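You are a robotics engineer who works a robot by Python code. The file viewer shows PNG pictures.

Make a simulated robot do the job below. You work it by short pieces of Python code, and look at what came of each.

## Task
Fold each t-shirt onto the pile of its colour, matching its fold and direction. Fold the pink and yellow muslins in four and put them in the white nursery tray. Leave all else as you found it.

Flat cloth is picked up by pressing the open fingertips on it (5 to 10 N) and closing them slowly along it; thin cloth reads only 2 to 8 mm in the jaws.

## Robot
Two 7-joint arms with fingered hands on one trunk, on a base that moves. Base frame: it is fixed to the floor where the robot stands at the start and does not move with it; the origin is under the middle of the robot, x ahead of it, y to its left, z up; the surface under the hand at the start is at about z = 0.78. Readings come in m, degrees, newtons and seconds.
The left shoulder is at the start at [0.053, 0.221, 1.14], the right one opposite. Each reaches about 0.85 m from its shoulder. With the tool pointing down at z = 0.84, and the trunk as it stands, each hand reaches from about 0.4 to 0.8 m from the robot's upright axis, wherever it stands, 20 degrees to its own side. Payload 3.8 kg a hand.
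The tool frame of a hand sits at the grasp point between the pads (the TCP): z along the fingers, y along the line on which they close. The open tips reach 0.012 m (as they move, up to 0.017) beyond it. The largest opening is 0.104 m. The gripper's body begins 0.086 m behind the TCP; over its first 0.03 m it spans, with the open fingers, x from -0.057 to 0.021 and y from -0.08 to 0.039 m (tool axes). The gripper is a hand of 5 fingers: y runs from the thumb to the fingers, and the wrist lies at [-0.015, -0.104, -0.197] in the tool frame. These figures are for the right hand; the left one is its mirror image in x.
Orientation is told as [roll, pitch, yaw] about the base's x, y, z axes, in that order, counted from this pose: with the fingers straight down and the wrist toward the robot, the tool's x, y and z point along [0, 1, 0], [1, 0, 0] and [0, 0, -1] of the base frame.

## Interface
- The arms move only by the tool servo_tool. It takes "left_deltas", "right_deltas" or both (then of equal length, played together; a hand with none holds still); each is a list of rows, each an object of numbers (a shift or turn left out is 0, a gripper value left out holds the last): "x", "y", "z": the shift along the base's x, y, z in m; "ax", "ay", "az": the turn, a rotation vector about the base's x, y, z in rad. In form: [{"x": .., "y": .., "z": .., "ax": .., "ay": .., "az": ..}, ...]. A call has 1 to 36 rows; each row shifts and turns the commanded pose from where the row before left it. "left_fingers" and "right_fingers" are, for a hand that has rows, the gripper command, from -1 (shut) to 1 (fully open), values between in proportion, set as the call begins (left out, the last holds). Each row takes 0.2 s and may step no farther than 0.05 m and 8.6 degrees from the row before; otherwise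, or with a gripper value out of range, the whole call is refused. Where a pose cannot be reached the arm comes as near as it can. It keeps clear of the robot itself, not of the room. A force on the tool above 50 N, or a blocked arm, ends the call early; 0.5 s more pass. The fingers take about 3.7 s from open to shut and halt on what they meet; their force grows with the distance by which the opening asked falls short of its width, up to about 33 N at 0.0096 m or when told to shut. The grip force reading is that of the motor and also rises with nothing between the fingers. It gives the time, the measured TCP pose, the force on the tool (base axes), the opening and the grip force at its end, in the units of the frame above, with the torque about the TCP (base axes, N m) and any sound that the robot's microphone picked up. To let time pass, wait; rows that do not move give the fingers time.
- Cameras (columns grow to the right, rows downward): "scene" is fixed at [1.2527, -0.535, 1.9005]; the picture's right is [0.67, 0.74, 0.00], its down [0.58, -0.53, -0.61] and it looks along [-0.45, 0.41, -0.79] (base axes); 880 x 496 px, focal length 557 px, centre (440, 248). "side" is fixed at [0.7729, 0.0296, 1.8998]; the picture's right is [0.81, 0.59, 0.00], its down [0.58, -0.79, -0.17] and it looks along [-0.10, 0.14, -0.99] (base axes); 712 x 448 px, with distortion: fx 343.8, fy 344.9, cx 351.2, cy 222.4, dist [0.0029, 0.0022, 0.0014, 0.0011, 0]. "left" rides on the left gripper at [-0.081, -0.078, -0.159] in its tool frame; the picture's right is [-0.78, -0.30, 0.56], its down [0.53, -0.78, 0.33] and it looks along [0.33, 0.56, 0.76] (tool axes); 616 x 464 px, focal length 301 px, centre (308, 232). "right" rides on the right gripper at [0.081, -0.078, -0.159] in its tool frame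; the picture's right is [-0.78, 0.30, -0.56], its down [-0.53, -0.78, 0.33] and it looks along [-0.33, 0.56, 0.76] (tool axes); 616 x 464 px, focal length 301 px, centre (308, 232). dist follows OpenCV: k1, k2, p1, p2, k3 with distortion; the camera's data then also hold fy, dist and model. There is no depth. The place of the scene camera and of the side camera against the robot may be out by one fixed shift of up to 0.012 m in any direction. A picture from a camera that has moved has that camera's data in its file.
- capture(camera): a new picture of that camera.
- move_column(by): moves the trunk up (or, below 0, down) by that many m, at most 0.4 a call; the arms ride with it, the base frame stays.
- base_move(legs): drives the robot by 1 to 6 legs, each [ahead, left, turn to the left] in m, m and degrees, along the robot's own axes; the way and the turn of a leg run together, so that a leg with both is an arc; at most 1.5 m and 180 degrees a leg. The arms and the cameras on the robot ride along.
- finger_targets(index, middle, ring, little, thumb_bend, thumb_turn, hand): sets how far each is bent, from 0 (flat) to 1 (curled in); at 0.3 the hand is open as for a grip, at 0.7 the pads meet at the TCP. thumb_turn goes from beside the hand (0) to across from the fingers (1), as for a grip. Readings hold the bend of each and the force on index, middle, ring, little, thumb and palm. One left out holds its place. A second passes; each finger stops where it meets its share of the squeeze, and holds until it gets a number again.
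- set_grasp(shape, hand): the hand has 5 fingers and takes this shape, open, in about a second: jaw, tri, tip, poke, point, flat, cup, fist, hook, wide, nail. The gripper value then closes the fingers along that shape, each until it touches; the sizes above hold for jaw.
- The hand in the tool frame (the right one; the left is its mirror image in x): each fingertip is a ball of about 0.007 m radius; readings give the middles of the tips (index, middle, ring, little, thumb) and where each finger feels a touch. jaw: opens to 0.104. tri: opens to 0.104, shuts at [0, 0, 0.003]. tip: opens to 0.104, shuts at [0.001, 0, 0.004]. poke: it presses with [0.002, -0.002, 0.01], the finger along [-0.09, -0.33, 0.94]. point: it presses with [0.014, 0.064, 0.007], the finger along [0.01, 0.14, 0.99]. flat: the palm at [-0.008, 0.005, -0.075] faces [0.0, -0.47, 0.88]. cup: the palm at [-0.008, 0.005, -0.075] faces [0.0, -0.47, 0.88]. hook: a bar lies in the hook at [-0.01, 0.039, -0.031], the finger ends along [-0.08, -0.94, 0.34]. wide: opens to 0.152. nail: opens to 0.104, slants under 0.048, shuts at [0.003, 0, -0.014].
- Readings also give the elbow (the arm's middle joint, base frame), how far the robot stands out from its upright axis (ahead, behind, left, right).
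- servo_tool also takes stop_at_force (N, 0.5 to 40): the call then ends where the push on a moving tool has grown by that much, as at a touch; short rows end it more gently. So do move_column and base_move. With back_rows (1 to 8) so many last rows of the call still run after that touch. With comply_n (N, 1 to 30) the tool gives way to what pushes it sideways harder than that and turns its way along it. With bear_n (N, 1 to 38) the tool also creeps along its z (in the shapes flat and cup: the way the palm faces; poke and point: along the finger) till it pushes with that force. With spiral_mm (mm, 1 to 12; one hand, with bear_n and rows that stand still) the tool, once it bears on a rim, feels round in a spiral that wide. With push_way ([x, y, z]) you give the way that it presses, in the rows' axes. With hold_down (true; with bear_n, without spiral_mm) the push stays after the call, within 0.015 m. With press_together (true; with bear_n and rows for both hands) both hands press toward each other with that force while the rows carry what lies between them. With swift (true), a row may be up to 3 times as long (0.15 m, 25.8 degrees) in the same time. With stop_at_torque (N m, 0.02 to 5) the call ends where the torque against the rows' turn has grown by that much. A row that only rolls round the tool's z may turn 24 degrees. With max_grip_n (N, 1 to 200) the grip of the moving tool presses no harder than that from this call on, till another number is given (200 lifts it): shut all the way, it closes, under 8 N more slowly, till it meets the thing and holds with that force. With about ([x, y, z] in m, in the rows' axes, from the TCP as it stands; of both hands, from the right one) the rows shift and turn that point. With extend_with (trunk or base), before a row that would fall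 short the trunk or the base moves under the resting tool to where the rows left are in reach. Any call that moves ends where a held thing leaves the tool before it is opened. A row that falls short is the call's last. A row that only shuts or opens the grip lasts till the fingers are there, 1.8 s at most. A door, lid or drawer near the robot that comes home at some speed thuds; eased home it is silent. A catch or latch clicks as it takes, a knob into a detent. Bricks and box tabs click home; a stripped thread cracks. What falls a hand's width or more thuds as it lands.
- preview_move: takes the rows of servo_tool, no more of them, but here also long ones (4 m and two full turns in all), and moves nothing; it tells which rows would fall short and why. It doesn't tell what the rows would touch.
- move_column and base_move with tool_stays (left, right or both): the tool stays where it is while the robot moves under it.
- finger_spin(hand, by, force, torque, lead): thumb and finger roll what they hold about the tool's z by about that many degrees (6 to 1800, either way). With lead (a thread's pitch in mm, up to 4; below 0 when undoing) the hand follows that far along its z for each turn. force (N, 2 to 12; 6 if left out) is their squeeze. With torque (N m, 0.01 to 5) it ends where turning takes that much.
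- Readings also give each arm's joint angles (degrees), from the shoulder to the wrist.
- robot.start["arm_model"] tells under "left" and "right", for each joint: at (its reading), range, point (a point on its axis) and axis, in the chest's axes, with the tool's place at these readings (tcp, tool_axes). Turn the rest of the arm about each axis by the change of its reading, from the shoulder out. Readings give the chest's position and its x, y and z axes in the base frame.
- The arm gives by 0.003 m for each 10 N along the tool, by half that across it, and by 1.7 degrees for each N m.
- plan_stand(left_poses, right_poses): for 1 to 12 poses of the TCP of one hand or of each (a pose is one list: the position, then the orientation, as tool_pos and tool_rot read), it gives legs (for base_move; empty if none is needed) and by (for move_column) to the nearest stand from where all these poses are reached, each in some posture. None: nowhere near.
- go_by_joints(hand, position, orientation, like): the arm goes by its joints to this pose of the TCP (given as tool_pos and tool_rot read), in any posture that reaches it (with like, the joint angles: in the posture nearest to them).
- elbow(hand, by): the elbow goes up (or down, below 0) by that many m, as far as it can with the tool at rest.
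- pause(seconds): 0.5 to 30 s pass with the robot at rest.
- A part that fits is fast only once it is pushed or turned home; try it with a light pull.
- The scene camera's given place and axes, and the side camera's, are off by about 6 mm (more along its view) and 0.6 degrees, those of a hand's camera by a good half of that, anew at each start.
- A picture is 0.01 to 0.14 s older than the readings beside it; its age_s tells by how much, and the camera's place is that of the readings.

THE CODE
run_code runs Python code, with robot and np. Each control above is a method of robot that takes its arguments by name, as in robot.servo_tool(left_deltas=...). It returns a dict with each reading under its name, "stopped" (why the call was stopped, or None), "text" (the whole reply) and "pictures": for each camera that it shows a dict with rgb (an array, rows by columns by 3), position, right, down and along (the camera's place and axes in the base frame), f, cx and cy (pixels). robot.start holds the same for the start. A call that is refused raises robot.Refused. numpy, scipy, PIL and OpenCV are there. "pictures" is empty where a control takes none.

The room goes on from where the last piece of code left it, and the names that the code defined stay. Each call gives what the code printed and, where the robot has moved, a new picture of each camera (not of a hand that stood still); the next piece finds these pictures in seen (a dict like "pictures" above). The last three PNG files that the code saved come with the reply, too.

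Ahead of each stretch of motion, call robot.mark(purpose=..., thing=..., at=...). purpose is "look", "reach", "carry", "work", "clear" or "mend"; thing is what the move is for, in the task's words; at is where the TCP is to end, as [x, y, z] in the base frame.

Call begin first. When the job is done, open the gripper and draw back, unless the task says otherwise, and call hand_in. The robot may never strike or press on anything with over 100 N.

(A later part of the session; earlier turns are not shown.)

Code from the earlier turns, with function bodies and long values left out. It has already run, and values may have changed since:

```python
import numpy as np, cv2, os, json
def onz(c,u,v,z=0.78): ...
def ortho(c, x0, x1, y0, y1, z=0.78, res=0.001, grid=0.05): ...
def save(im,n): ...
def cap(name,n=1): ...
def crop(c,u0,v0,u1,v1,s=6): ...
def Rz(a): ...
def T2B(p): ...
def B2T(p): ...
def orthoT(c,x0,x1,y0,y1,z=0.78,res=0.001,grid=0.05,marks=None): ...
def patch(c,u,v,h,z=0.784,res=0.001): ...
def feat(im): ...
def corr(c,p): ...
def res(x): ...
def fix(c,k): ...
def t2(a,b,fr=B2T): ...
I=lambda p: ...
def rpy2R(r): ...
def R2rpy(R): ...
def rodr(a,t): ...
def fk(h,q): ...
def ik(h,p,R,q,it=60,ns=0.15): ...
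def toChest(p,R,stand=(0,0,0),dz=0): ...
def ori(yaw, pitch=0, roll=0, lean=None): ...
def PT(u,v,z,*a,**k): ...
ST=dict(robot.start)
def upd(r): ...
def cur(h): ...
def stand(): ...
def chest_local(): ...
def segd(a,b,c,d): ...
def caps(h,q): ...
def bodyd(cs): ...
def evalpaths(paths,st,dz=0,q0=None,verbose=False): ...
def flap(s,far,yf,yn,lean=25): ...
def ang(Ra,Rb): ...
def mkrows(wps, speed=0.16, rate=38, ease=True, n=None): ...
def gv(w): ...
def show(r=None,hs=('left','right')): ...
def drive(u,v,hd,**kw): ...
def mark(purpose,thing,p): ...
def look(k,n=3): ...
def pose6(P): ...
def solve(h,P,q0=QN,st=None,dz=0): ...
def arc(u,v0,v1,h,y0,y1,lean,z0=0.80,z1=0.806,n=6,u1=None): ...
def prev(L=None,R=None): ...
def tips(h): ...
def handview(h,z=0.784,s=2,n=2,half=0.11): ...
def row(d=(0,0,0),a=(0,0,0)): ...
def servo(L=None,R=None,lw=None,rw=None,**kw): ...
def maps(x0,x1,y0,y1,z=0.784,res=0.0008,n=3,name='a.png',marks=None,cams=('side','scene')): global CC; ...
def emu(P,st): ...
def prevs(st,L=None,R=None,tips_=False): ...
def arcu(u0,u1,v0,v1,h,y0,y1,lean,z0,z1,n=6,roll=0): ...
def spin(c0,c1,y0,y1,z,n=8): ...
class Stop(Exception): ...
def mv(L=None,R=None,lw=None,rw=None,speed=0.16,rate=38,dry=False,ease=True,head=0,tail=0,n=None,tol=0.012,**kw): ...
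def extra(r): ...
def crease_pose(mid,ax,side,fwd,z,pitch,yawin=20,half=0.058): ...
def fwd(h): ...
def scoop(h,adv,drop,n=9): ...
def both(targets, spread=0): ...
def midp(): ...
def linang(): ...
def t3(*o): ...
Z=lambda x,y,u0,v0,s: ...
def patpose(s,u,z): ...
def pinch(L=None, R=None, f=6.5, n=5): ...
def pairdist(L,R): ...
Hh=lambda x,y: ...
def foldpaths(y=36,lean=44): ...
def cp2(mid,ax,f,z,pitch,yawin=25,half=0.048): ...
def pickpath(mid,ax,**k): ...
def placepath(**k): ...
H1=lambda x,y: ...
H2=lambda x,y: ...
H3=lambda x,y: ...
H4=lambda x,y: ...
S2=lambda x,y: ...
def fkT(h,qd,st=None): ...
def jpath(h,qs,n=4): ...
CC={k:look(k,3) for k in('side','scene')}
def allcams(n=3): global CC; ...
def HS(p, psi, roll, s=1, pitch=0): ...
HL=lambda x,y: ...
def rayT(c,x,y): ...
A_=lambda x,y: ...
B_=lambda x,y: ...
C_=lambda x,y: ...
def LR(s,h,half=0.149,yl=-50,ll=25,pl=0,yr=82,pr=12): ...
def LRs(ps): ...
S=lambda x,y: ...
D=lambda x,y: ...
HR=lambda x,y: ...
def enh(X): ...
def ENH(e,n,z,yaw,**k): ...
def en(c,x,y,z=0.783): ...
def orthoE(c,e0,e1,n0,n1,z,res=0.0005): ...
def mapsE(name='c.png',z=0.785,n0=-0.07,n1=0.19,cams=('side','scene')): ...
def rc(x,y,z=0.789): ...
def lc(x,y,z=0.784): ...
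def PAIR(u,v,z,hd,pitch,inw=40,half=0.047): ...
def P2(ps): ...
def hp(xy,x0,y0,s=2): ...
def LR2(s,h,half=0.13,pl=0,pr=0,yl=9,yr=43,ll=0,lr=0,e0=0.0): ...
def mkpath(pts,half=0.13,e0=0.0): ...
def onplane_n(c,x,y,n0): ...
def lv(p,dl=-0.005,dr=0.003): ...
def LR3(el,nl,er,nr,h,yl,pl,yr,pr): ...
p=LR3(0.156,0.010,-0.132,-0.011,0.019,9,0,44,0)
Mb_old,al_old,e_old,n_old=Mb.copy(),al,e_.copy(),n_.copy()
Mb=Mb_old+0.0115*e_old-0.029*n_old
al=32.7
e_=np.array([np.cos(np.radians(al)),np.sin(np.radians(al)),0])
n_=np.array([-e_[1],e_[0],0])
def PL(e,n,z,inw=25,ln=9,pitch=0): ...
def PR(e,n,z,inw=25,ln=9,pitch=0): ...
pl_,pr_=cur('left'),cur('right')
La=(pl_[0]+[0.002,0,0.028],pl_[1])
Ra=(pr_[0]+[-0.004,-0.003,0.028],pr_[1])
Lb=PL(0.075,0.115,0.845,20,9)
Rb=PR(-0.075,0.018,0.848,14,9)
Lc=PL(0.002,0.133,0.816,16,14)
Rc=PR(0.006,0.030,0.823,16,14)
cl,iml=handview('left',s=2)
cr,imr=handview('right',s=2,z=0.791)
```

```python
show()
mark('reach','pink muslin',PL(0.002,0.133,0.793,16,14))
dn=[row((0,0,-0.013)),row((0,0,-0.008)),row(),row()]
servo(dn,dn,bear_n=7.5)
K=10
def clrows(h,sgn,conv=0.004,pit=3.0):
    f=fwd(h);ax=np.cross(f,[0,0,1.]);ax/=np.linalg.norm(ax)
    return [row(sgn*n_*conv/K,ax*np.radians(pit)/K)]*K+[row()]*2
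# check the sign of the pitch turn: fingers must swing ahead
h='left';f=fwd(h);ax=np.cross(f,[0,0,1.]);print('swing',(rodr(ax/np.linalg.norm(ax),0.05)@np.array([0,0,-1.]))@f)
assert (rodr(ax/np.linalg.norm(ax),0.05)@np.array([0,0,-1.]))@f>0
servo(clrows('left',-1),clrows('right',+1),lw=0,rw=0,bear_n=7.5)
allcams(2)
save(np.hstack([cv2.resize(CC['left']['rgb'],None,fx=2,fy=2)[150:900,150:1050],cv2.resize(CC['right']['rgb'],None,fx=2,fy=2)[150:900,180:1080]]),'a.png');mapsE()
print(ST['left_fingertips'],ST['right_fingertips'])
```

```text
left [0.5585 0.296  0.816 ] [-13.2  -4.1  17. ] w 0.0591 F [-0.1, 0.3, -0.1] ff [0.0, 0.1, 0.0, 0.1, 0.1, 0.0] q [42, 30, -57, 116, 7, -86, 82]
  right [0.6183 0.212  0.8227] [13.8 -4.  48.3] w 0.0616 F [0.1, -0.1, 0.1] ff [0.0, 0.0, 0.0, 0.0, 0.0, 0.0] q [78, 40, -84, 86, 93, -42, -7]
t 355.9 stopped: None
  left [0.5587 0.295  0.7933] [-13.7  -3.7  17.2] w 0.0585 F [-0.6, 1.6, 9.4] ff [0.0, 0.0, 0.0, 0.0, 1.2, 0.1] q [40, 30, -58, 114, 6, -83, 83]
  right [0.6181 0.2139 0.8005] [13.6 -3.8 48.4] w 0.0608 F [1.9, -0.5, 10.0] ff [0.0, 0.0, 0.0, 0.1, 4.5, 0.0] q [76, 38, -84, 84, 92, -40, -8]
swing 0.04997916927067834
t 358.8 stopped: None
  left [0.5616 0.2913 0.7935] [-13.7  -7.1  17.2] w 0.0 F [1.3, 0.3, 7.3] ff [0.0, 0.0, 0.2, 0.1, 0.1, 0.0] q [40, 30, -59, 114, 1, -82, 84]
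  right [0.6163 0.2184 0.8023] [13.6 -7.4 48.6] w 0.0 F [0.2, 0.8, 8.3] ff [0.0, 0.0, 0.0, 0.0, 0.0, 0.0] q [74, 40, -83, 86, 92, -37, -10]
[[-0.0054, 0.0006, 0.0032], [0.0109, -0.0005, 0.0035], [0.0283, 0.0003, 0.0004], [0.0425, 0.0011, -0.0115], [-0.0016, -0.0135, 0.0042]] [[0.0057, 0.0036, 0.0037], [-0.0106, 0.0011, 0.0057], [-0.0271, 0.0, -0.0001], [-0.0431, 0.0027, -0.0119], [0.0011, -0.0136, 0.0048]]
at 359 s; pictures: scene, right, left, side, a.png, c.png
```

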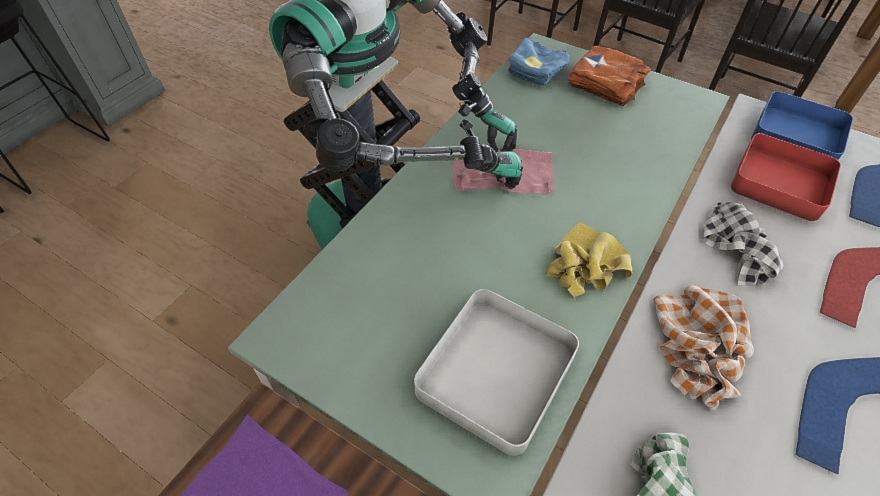

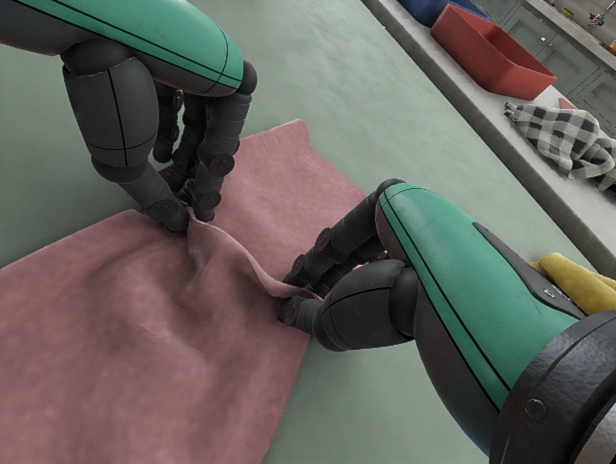

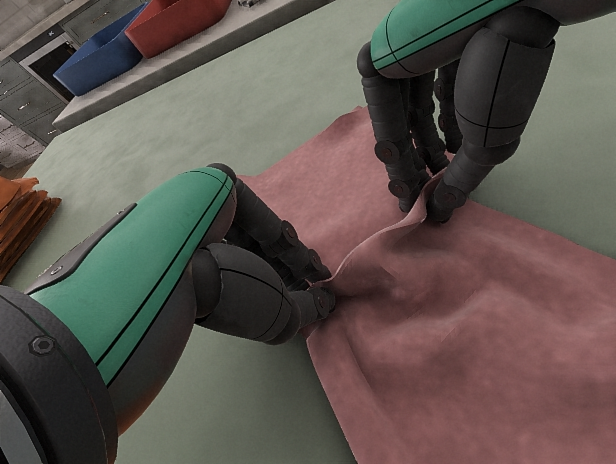

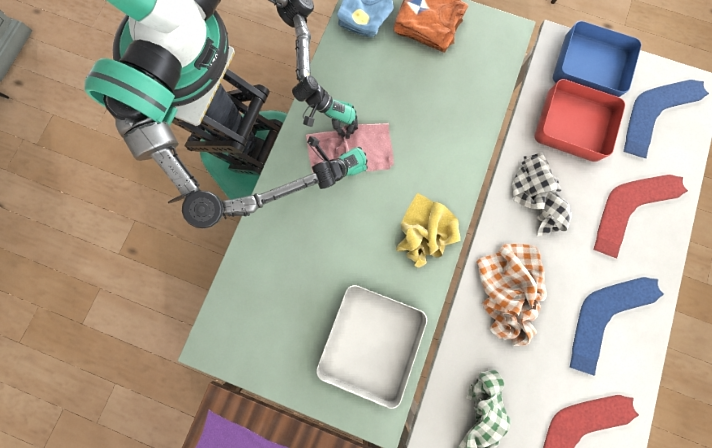

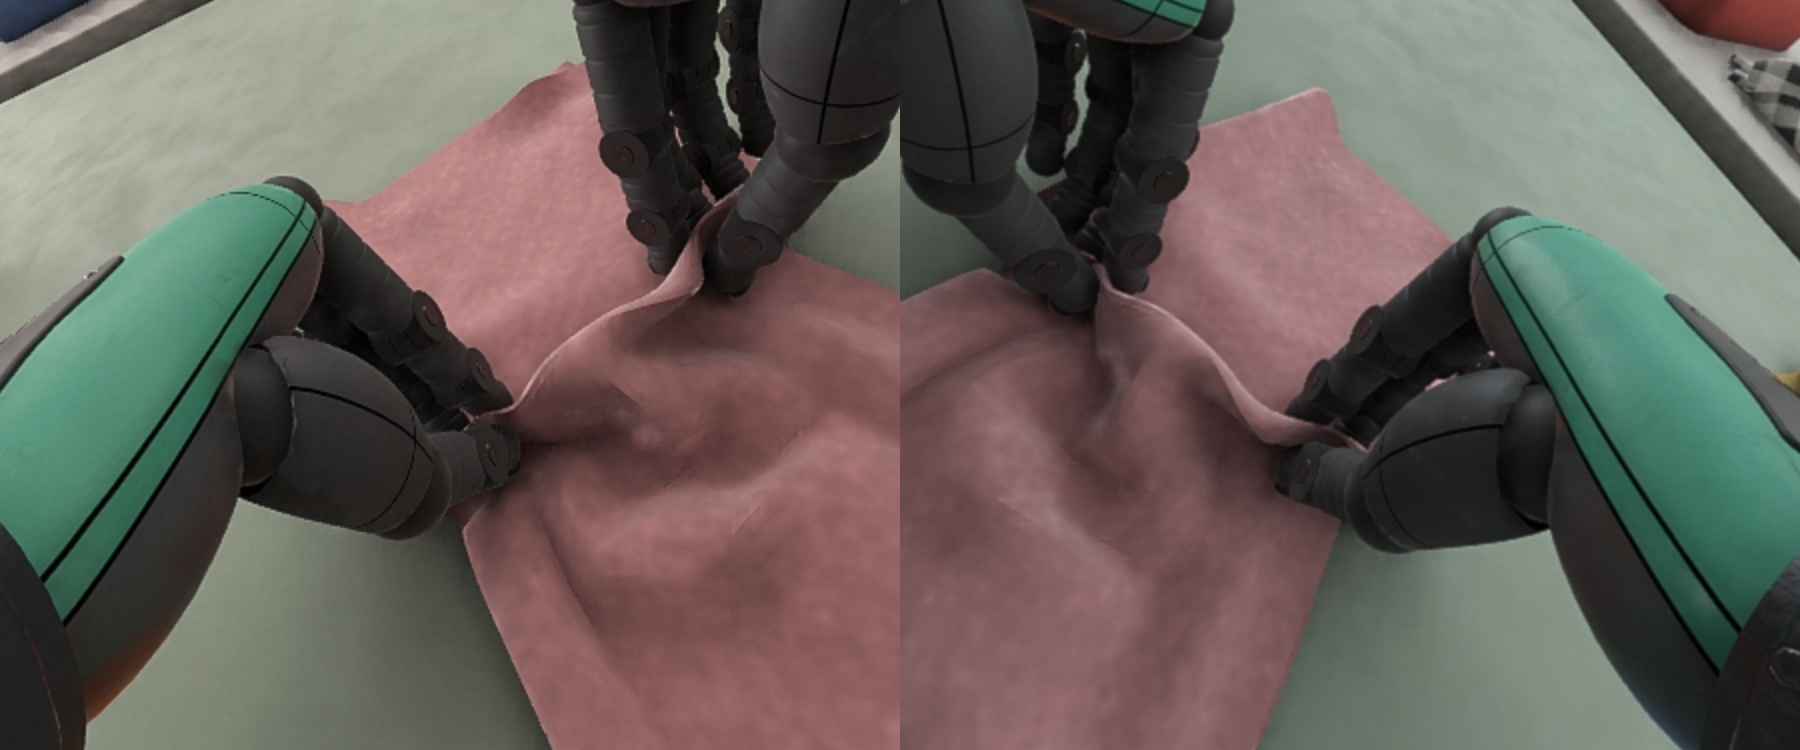

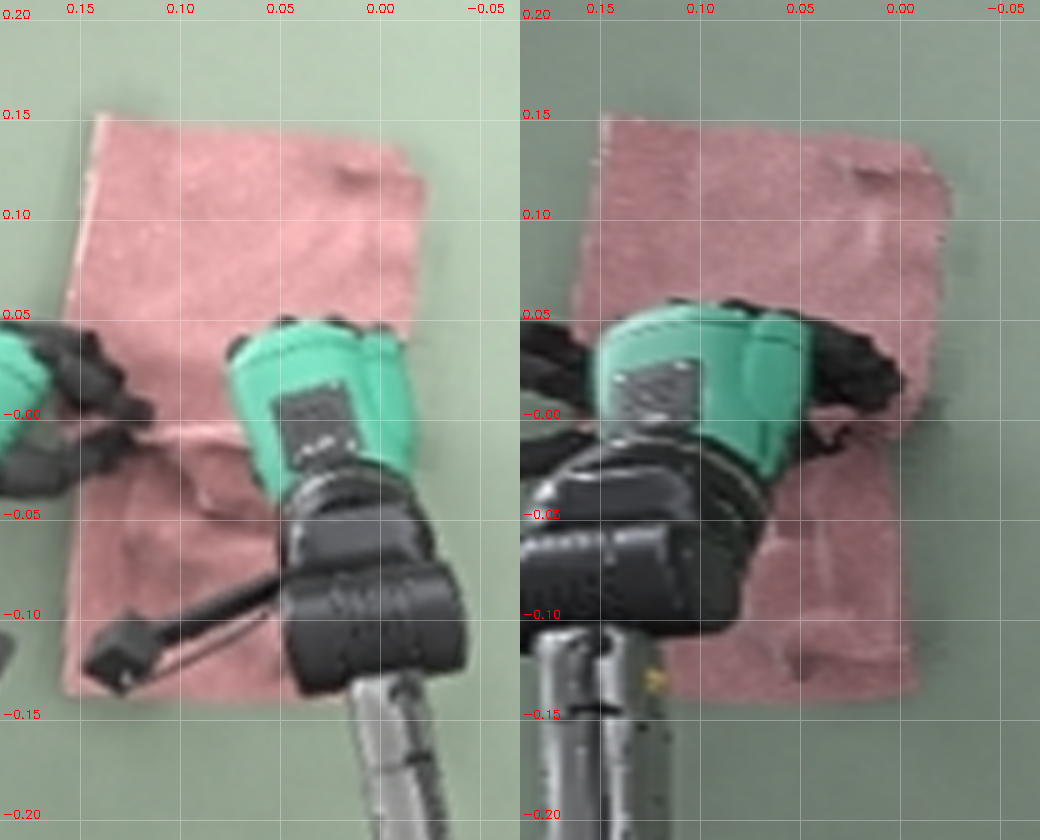

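```python
m=midp();print(m)
mark('work','pink muslin',(np.array([m[0],m[1],0.98]),))
L,R=both([(m[0],m[1],m[2]+0.015,0,0),(m[0],m[1],m[2]+0.055,0,0)])
mv(L=L,R=R,speed=0.07)
allcams(2)
save(np.hstack([cv2.resize(CC['left']['rgb'],None,fx=2,fy=2)[100:900,150:1150],cv2.resize(CC['right']['rgb'],None,fx=2,fy=2)[100:900,100:1000]]),'a.png');save(crop(CC['scene'],430,100,580,210,8),'b.png')
print(ST['left_fingertips'],ST['right_fingertips'])
```

```text
[0.589  0.2549 0.7979]
t 360.4 stopped: None
  left [0.5615 0.2917 0.8441] [-13.5  -6.8  17.2] w 0.0 F [0.0, -0.1, -0.1] ff [0.0, 0.1, 0.0, 0.0, 0.0, 0.0] q [43, 29, -56, 118, 5, -89, 80]
  right [0.6159 0.217  0.8517] [13.9 -7.  48.5] w 0.0 F [1.2, 0.1, 0.9] ff [0.1, 0.0, 0.1, 0.0, 0.0, 0.1] q [78, 42, -81, 90, 92, -42, -5]
[[-0.0071, 0.0021, 0.0048], [0.0112, -0.0007, 0.0051], [0.0268, -0.0023, -0.0012], [0.0425, 0.0011, -0.0115], [-0.0028, -0.0122, 0.0038]] [[0.0062, 0.0024, 0.0039], [-0.01, 0.0016, 0.0053], [-0.0274, -0.0015, 0.0005], [-0.0431, 0.0027, -0.0119], [0.0025, -0.0109, 0.0041]]
at 361 s; pictures: scene, right, left, side, a.png, b.png
```

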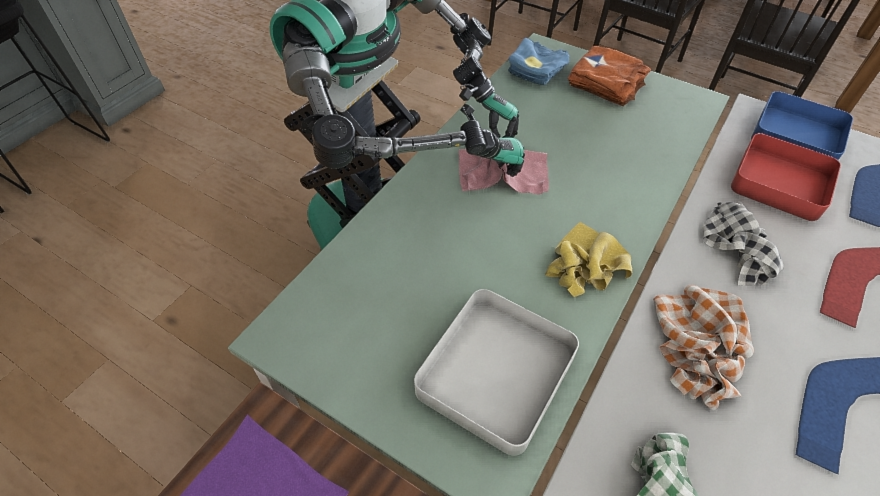

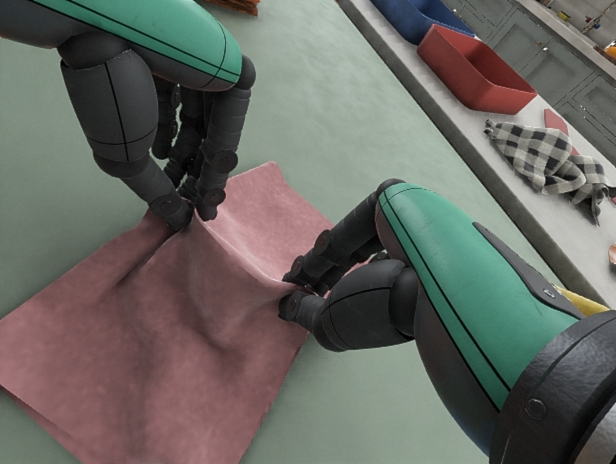

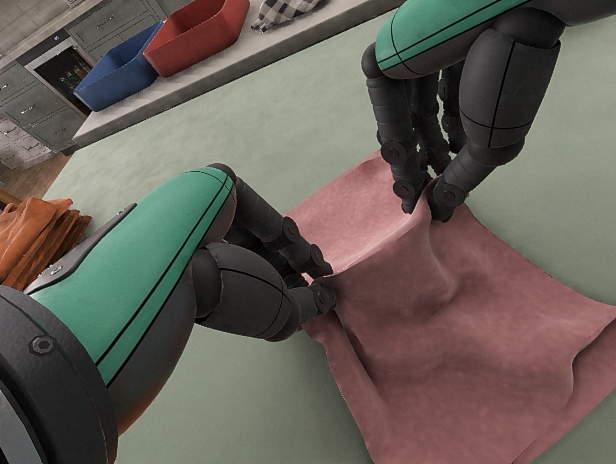

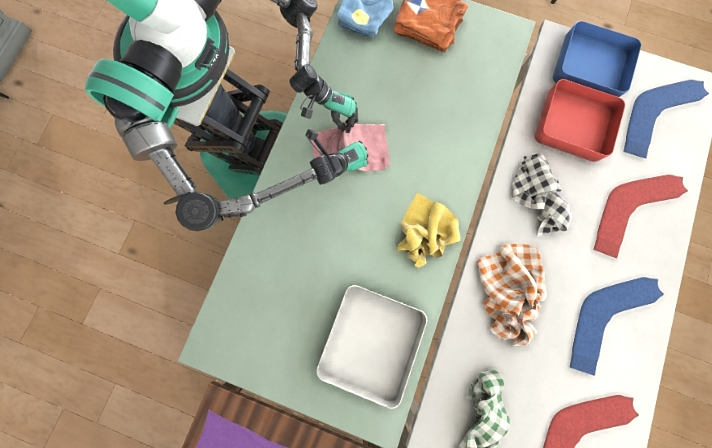

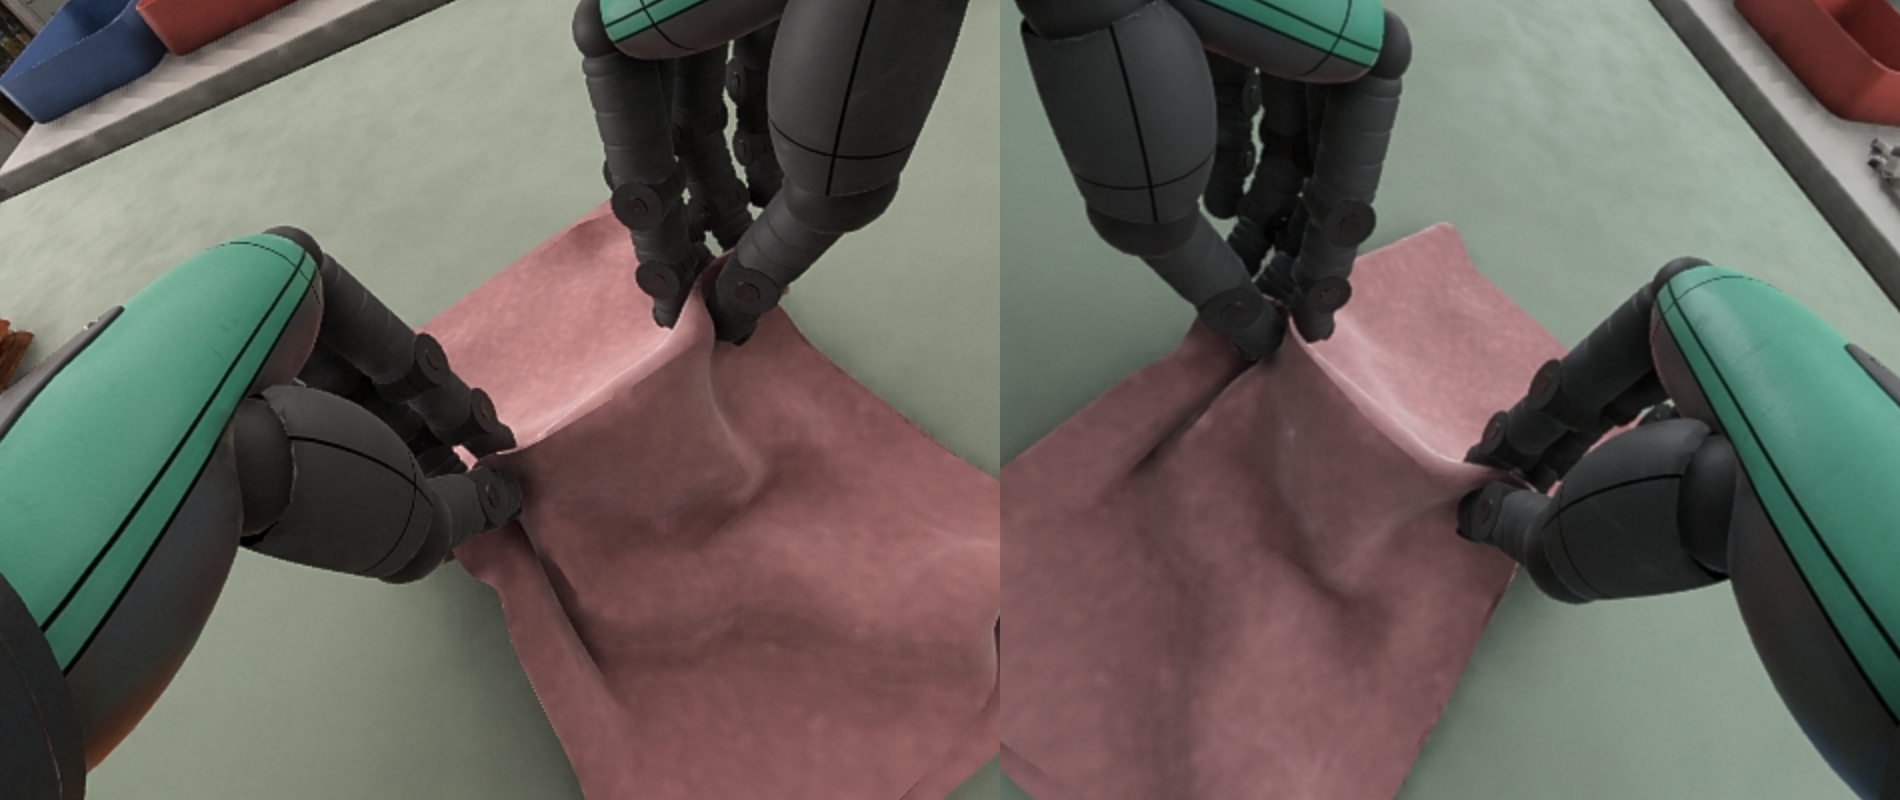

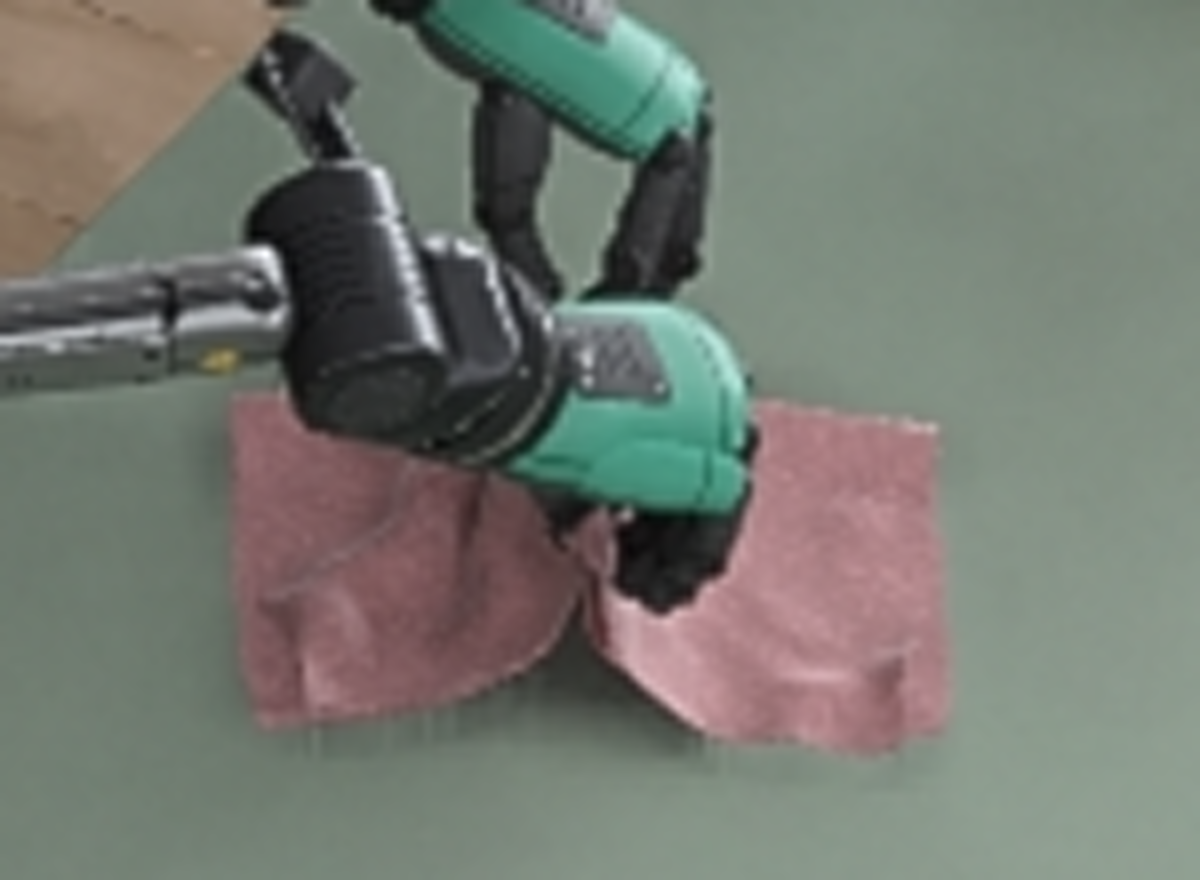

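```python
m=midp();print(m,linang())
L,R=both([(m[0]+0.005,m[1],0.92,-2,3),(0.63,0.258,0.985,-16,8),(0.68,0.258,1.02,-32.7,14)])
print(evalpaths({'left':L,'right':R},stand(),verbose=True))
mark('work','pink muslin',L[-1])
mv(L=L,R=R,speed=0.11,rate=25)
allcams(2)
save(np.hstack([cv2.resize(CC[k]['rgb'],None,fx=1.5,fy=1.5) for k in('left','right')]),'a.png');save(crop(CC['scene'],450,60,620,210,7),'b.png')
```

```text
[0.5887 0.2544 0.8479] (36.1, 0.0927)
left [0.568 0.293 0.916] [ 54.  30. -56. 122.  13. -96.  79.] 0.0
left [0.615 0.302 0.981] [ 63.  34. -52. 118.  27. -84.  64.] 0.0
left [0.678 0.304 1.016] [ 69.  36. -50. 104.  42. -64.  41.] 0.0
right [0.619 0.216 0.924] [ 78.  44. -71.  96.  88. -48.   1.] 0.0
right [0.645 0.214 0.989] [ 83.  46. -71. 102.  72. -48.  26.] 0.0
right [0.682 0.212 1.024] [ 86.  42. -71. 103.  49. -54.  52.] 0.0
{'mg': 19, 'er': np.float64(0.0), 'body': np.float64(0.165), 'arms': np.float64(0.017), 'elb': np.float64(0.97)}
t 364.3 stopped: None
  left [0.6785 0.3039 1.0177] [ -8.9 -20.2 -16.7] w 0.0 F [0.2, -1.9, -0.3] ff [0.0, 0.1, 0.0, 0.0, 0.0, 0.1] q [64, 32, -43, 104, 39, -68, 36]
  right [0.6817 0.2126 1.0234] [ 10.8 -20.7  16.7] w 0.0 F [-0.4, 2.2, -0.7] ff [0.0, 0.0, 0.0, 0.0, 0.0, 0.1] q [92, 44, -78, 103, 51, -50, 56]
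at 365 s; pictures: scene, right, left, side, a.png, b.png
```

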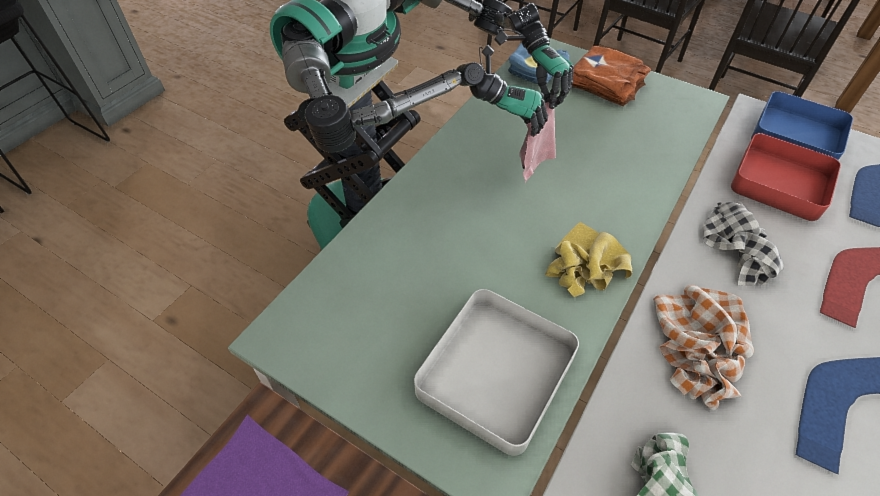

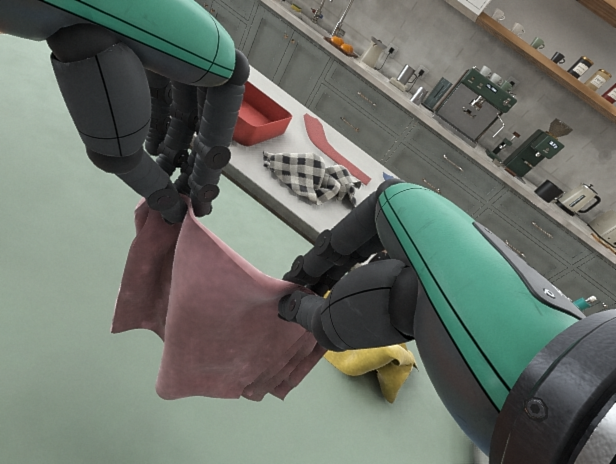

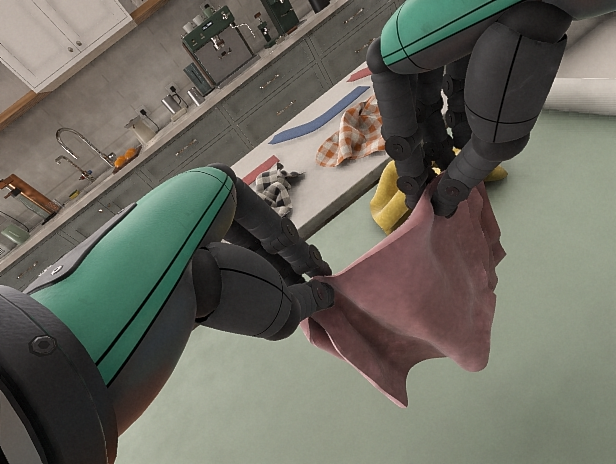

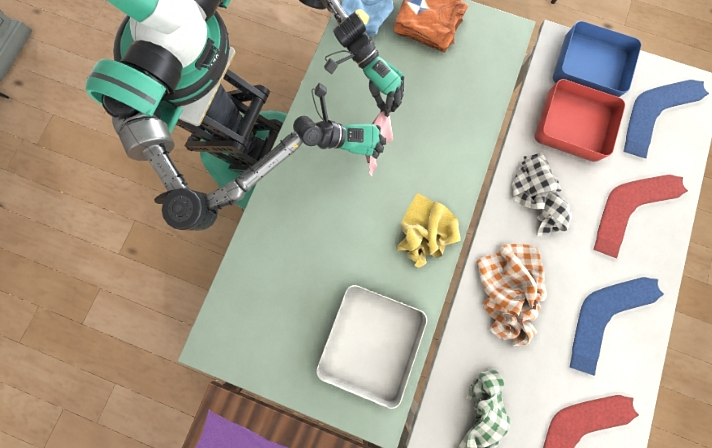

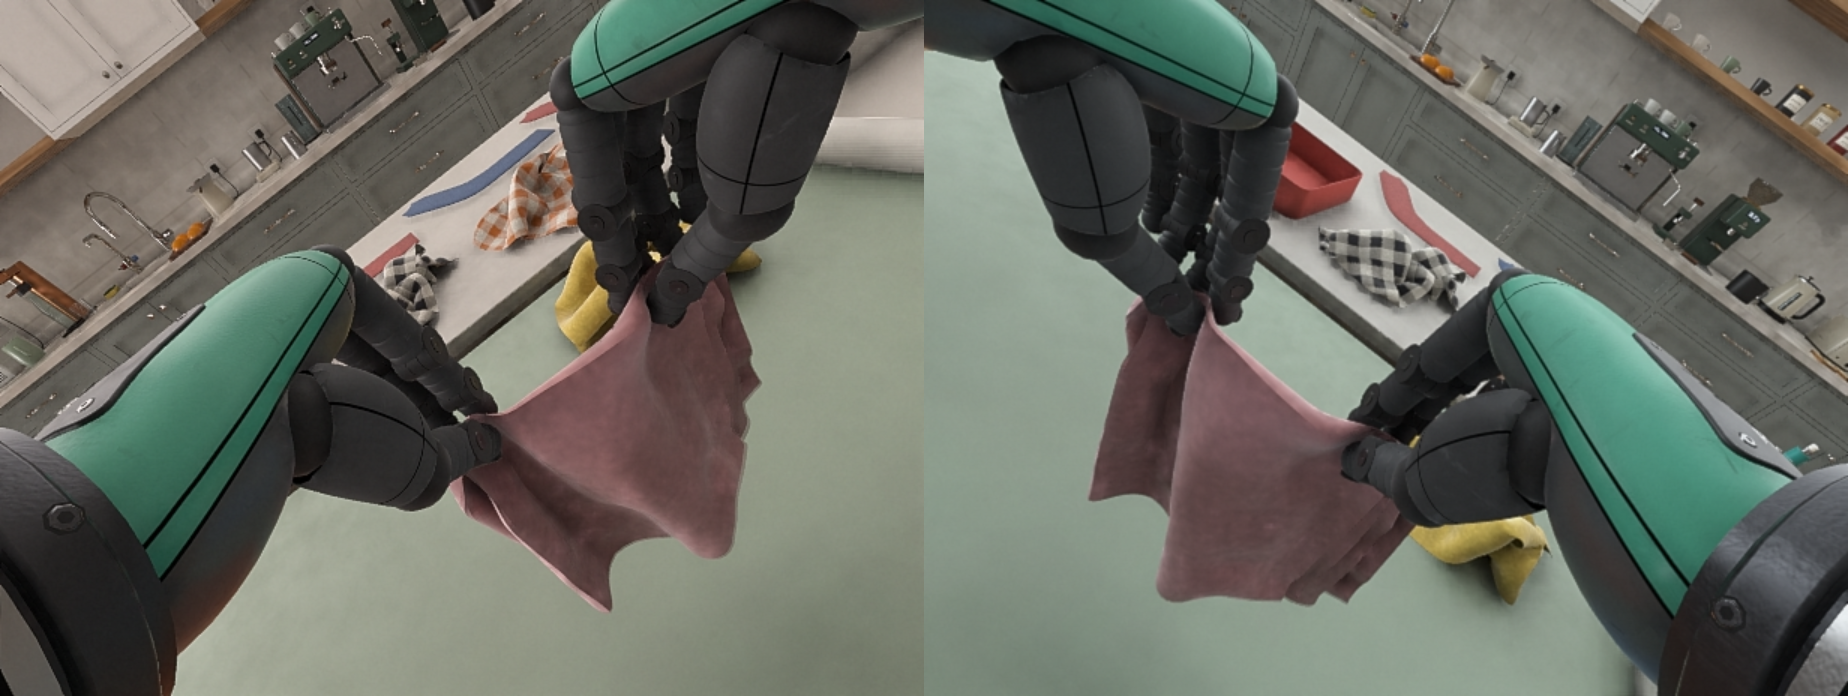

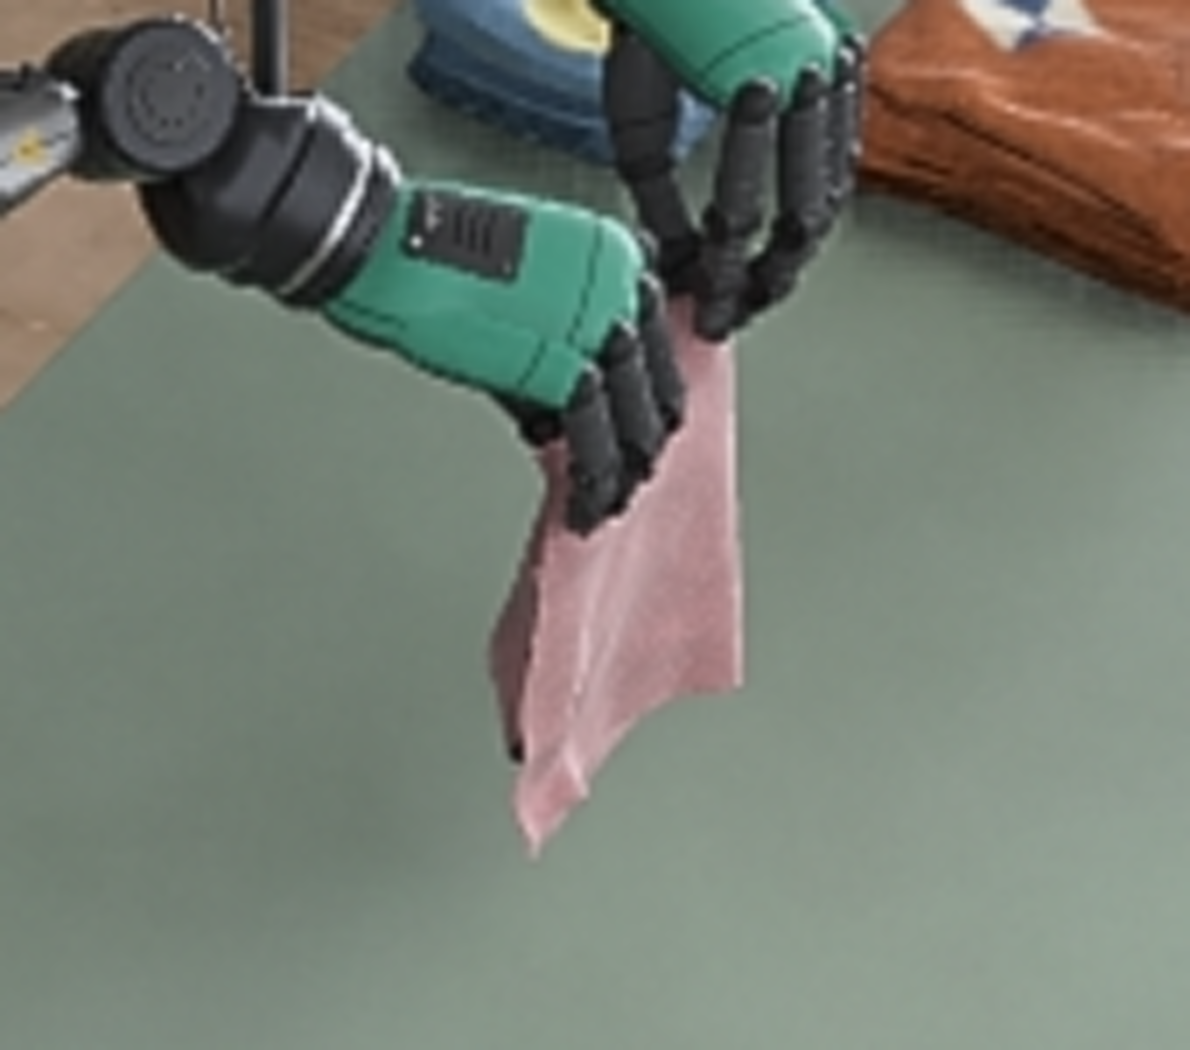

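```python
sc=CC['scene'];save(crop(sc,0,250,520,496,3),'a.png')
for z in(0.75,0.9,1.0): print(z,[B2T(onz(sc,x,y,z)).round(2).tolist() for x,y in[(232,386),(160,494),(470,494),(249,415)]])
print(ST['stands out'],B2T(ST['right_elbow']),stand())
def proj_pair(targets,st,spread=0):
    L,R=both(targets,spread);return L,R
T=[(0.80,-0.318,1.02,0,14),(0.93,-0.318,1.0,0,28),(0.965,-0.318,0.945,0,30),(0.935,-0.318,0.895,0,22),(0.885,-0.318,0.845,0,10),(0.835,-0.318,0.808,0,-2)]
L,R=both(T)
print(evalpaths({'left':L,'right':R},(0.12,-0.318,0),verbose=True))
prevs((0.12,-0.318,0),L,R)
# hanging length
print(t3((CC['left'],407,406),(CC['right'],111,332)));print(t3((CC['left'],478,371),(CC['right'],168,399)));print(t3((CC['left'],507,254),(CC['right'],283,399)))
```

```text
0.75 [[0.4, -0.64, 0.75], [0.44, -0.88, 0.75], [0.95, -0.56, 0.75], [0.47, -0.67, 0.75]]
0.9 [[0.48, -0.67, 0.9], [0.52, -0.88, 0.9], [0.97, -0.6, 0.9], [0.55, -0.69, 0.9]]
1.0 [[0.54, -0.69, 1.0], [0.58, -0.87, 1.0], [0.98, -0.62, 1.0], [0.6, -0.71, 1.0]]
[0.66, 0.37, 0.43, 0.47] [ 0.34621435 -0.14818311  1.1201    ] [0.06087983 0.25828149 0.05      ]
left [ 0.799 -0.272  1.017] [ 62.  30. -45.  97.  28. -51.  33.] 0.0
left [ 0.93  -0.272  0.997] [ 71.  16. -50.  58.  23. -18.  24.] 0.0
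left [ 0.965 -0.272  0.943] [ 78.   6. -63.  29.  30.   2.  26.] 0.0
left [ 0.934 -0.272  0.892] [ 71.  11. -59.  41.  31.  -8.  23.] 0.0
left [ 0.884 -0.272  0.842] [ 65.  17. -57.  55.  34. -22.  24.] 0.0
left [ 0.833 -0.272  0.805] [ 62.  21. -58.  64.  40. -33.  26.] 0.0
right [ 0.801 -0.364  1.023] [ 84.  39. -73.  96.  32. -39.  56.] 0.0
right [ 0.93  -0.364  1.003] [ 80.  20. -70.  56.  14. -12.  55.] 0.0
right [ 0.965 -0.364  0.947] [ 79.   4. -62.  24.   5.   6.  53.] 0.0
right [ 0.936 -0.364  0.898] [ 77.  12. -74.  39.  10.  -3.  61.] 0.0
right [ 0.886 -0.364  0.848] [ 81.  20. -92.  54.  27. -12.  65.] 0.0
right [ 0.837 -0.364  0.811] [  86.   24. -102.   62.   48.  -17.   58.] 0.0
{'mg': 22, 'er': np.float64(0.0), 'body': np.float64(0.204), 'arms': np.float64(0.017), 'elb': np.float64(0.98)}
(0.12, -0.318, 0) every row is in reach
[0.647 0.309 0.886] [[-1.9, -2.7], [-2.4, 2.3]]
[0.64676632 0.30887086 0.88586727]
[0.654 0.242 0.834] [[-2.5, -2.9], [-2.5, 2.9]]
[0.65433793 0.24188363 0.83437408]
[0.683 0.163 0.904] [[-2.6, -2.3], [-1.9, 2.9]]
[0.68323452 0.16297148 0.90388947]
at 365 s; pictures: scene, side, a.png
```

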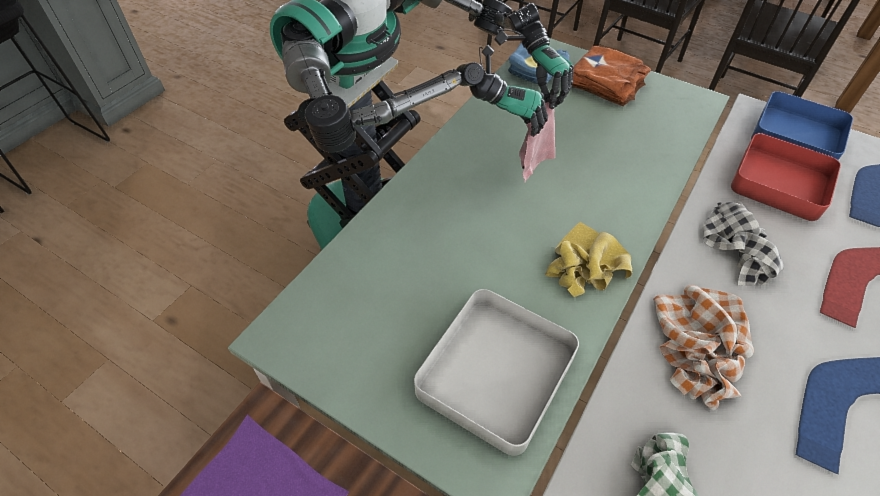

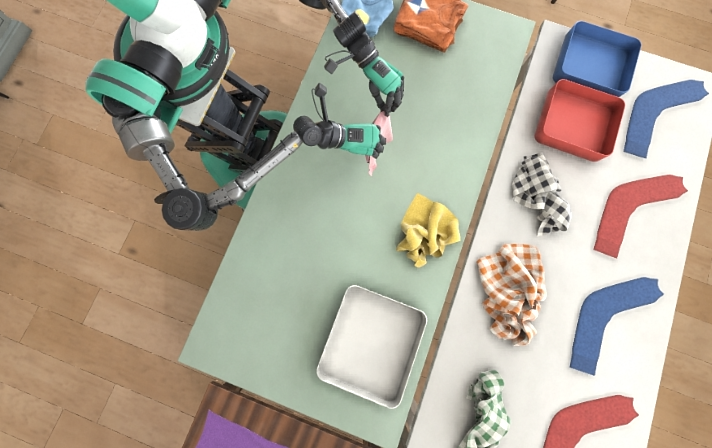

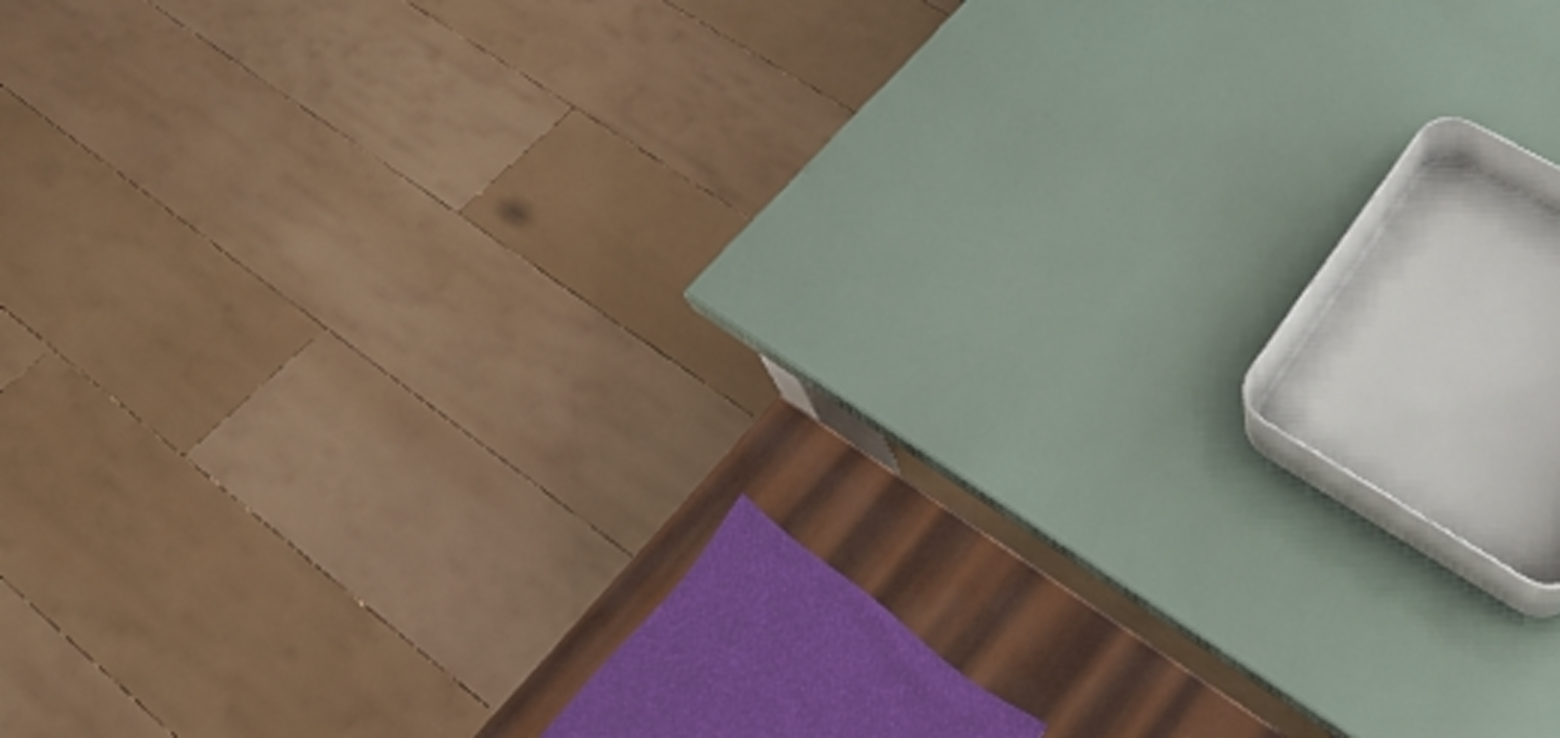

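```python
mark('carry','pink muslin',(np.array([0.74,-0.318,1.02]),))
drive(0.118,-0.31,0)
allcams(2)
save(np.hstack([cv2.resize(CC[k]['rgb'],None,fx=1.5,fy=1.5) for k in('left','right')]),'a.png');save(np.hstack([crop(CC['scene'],350,220,590,460,4),crop(CC['side'],260,240,452,432,5)]),'b.png');print(midp(),linang())
```

```text
stand [ 0.122 -0.31   0.25 ]
t 369.2 stopped: None
  left [ 0.7364 -0.2627  1.0167] [ -8.9 -20.2 -16.6] w 0.0 F [0.6, -3.2, -0.1] ff [0.1, 0.0, 0.1, 0.0, 0.0, 0.0] q [63, 32, -43, 104, 38, -68, 36]
  right [ 0.7398 -0.3527  1.0234] [ 10.8 -20.7  16.7] w 0.0 F [-0.4, 3.4, -0.3] ff [0.1, 0.0, 0.0, 0.0, 0.0, 0.1] q [92, 44, -78, 103, 51, -50, 55]
[ 0.7381 -0.3077  1.02  ] (2.1, 0.0904)
at 370 s; pictures: scene, right, left, side, a.png, b.png
```

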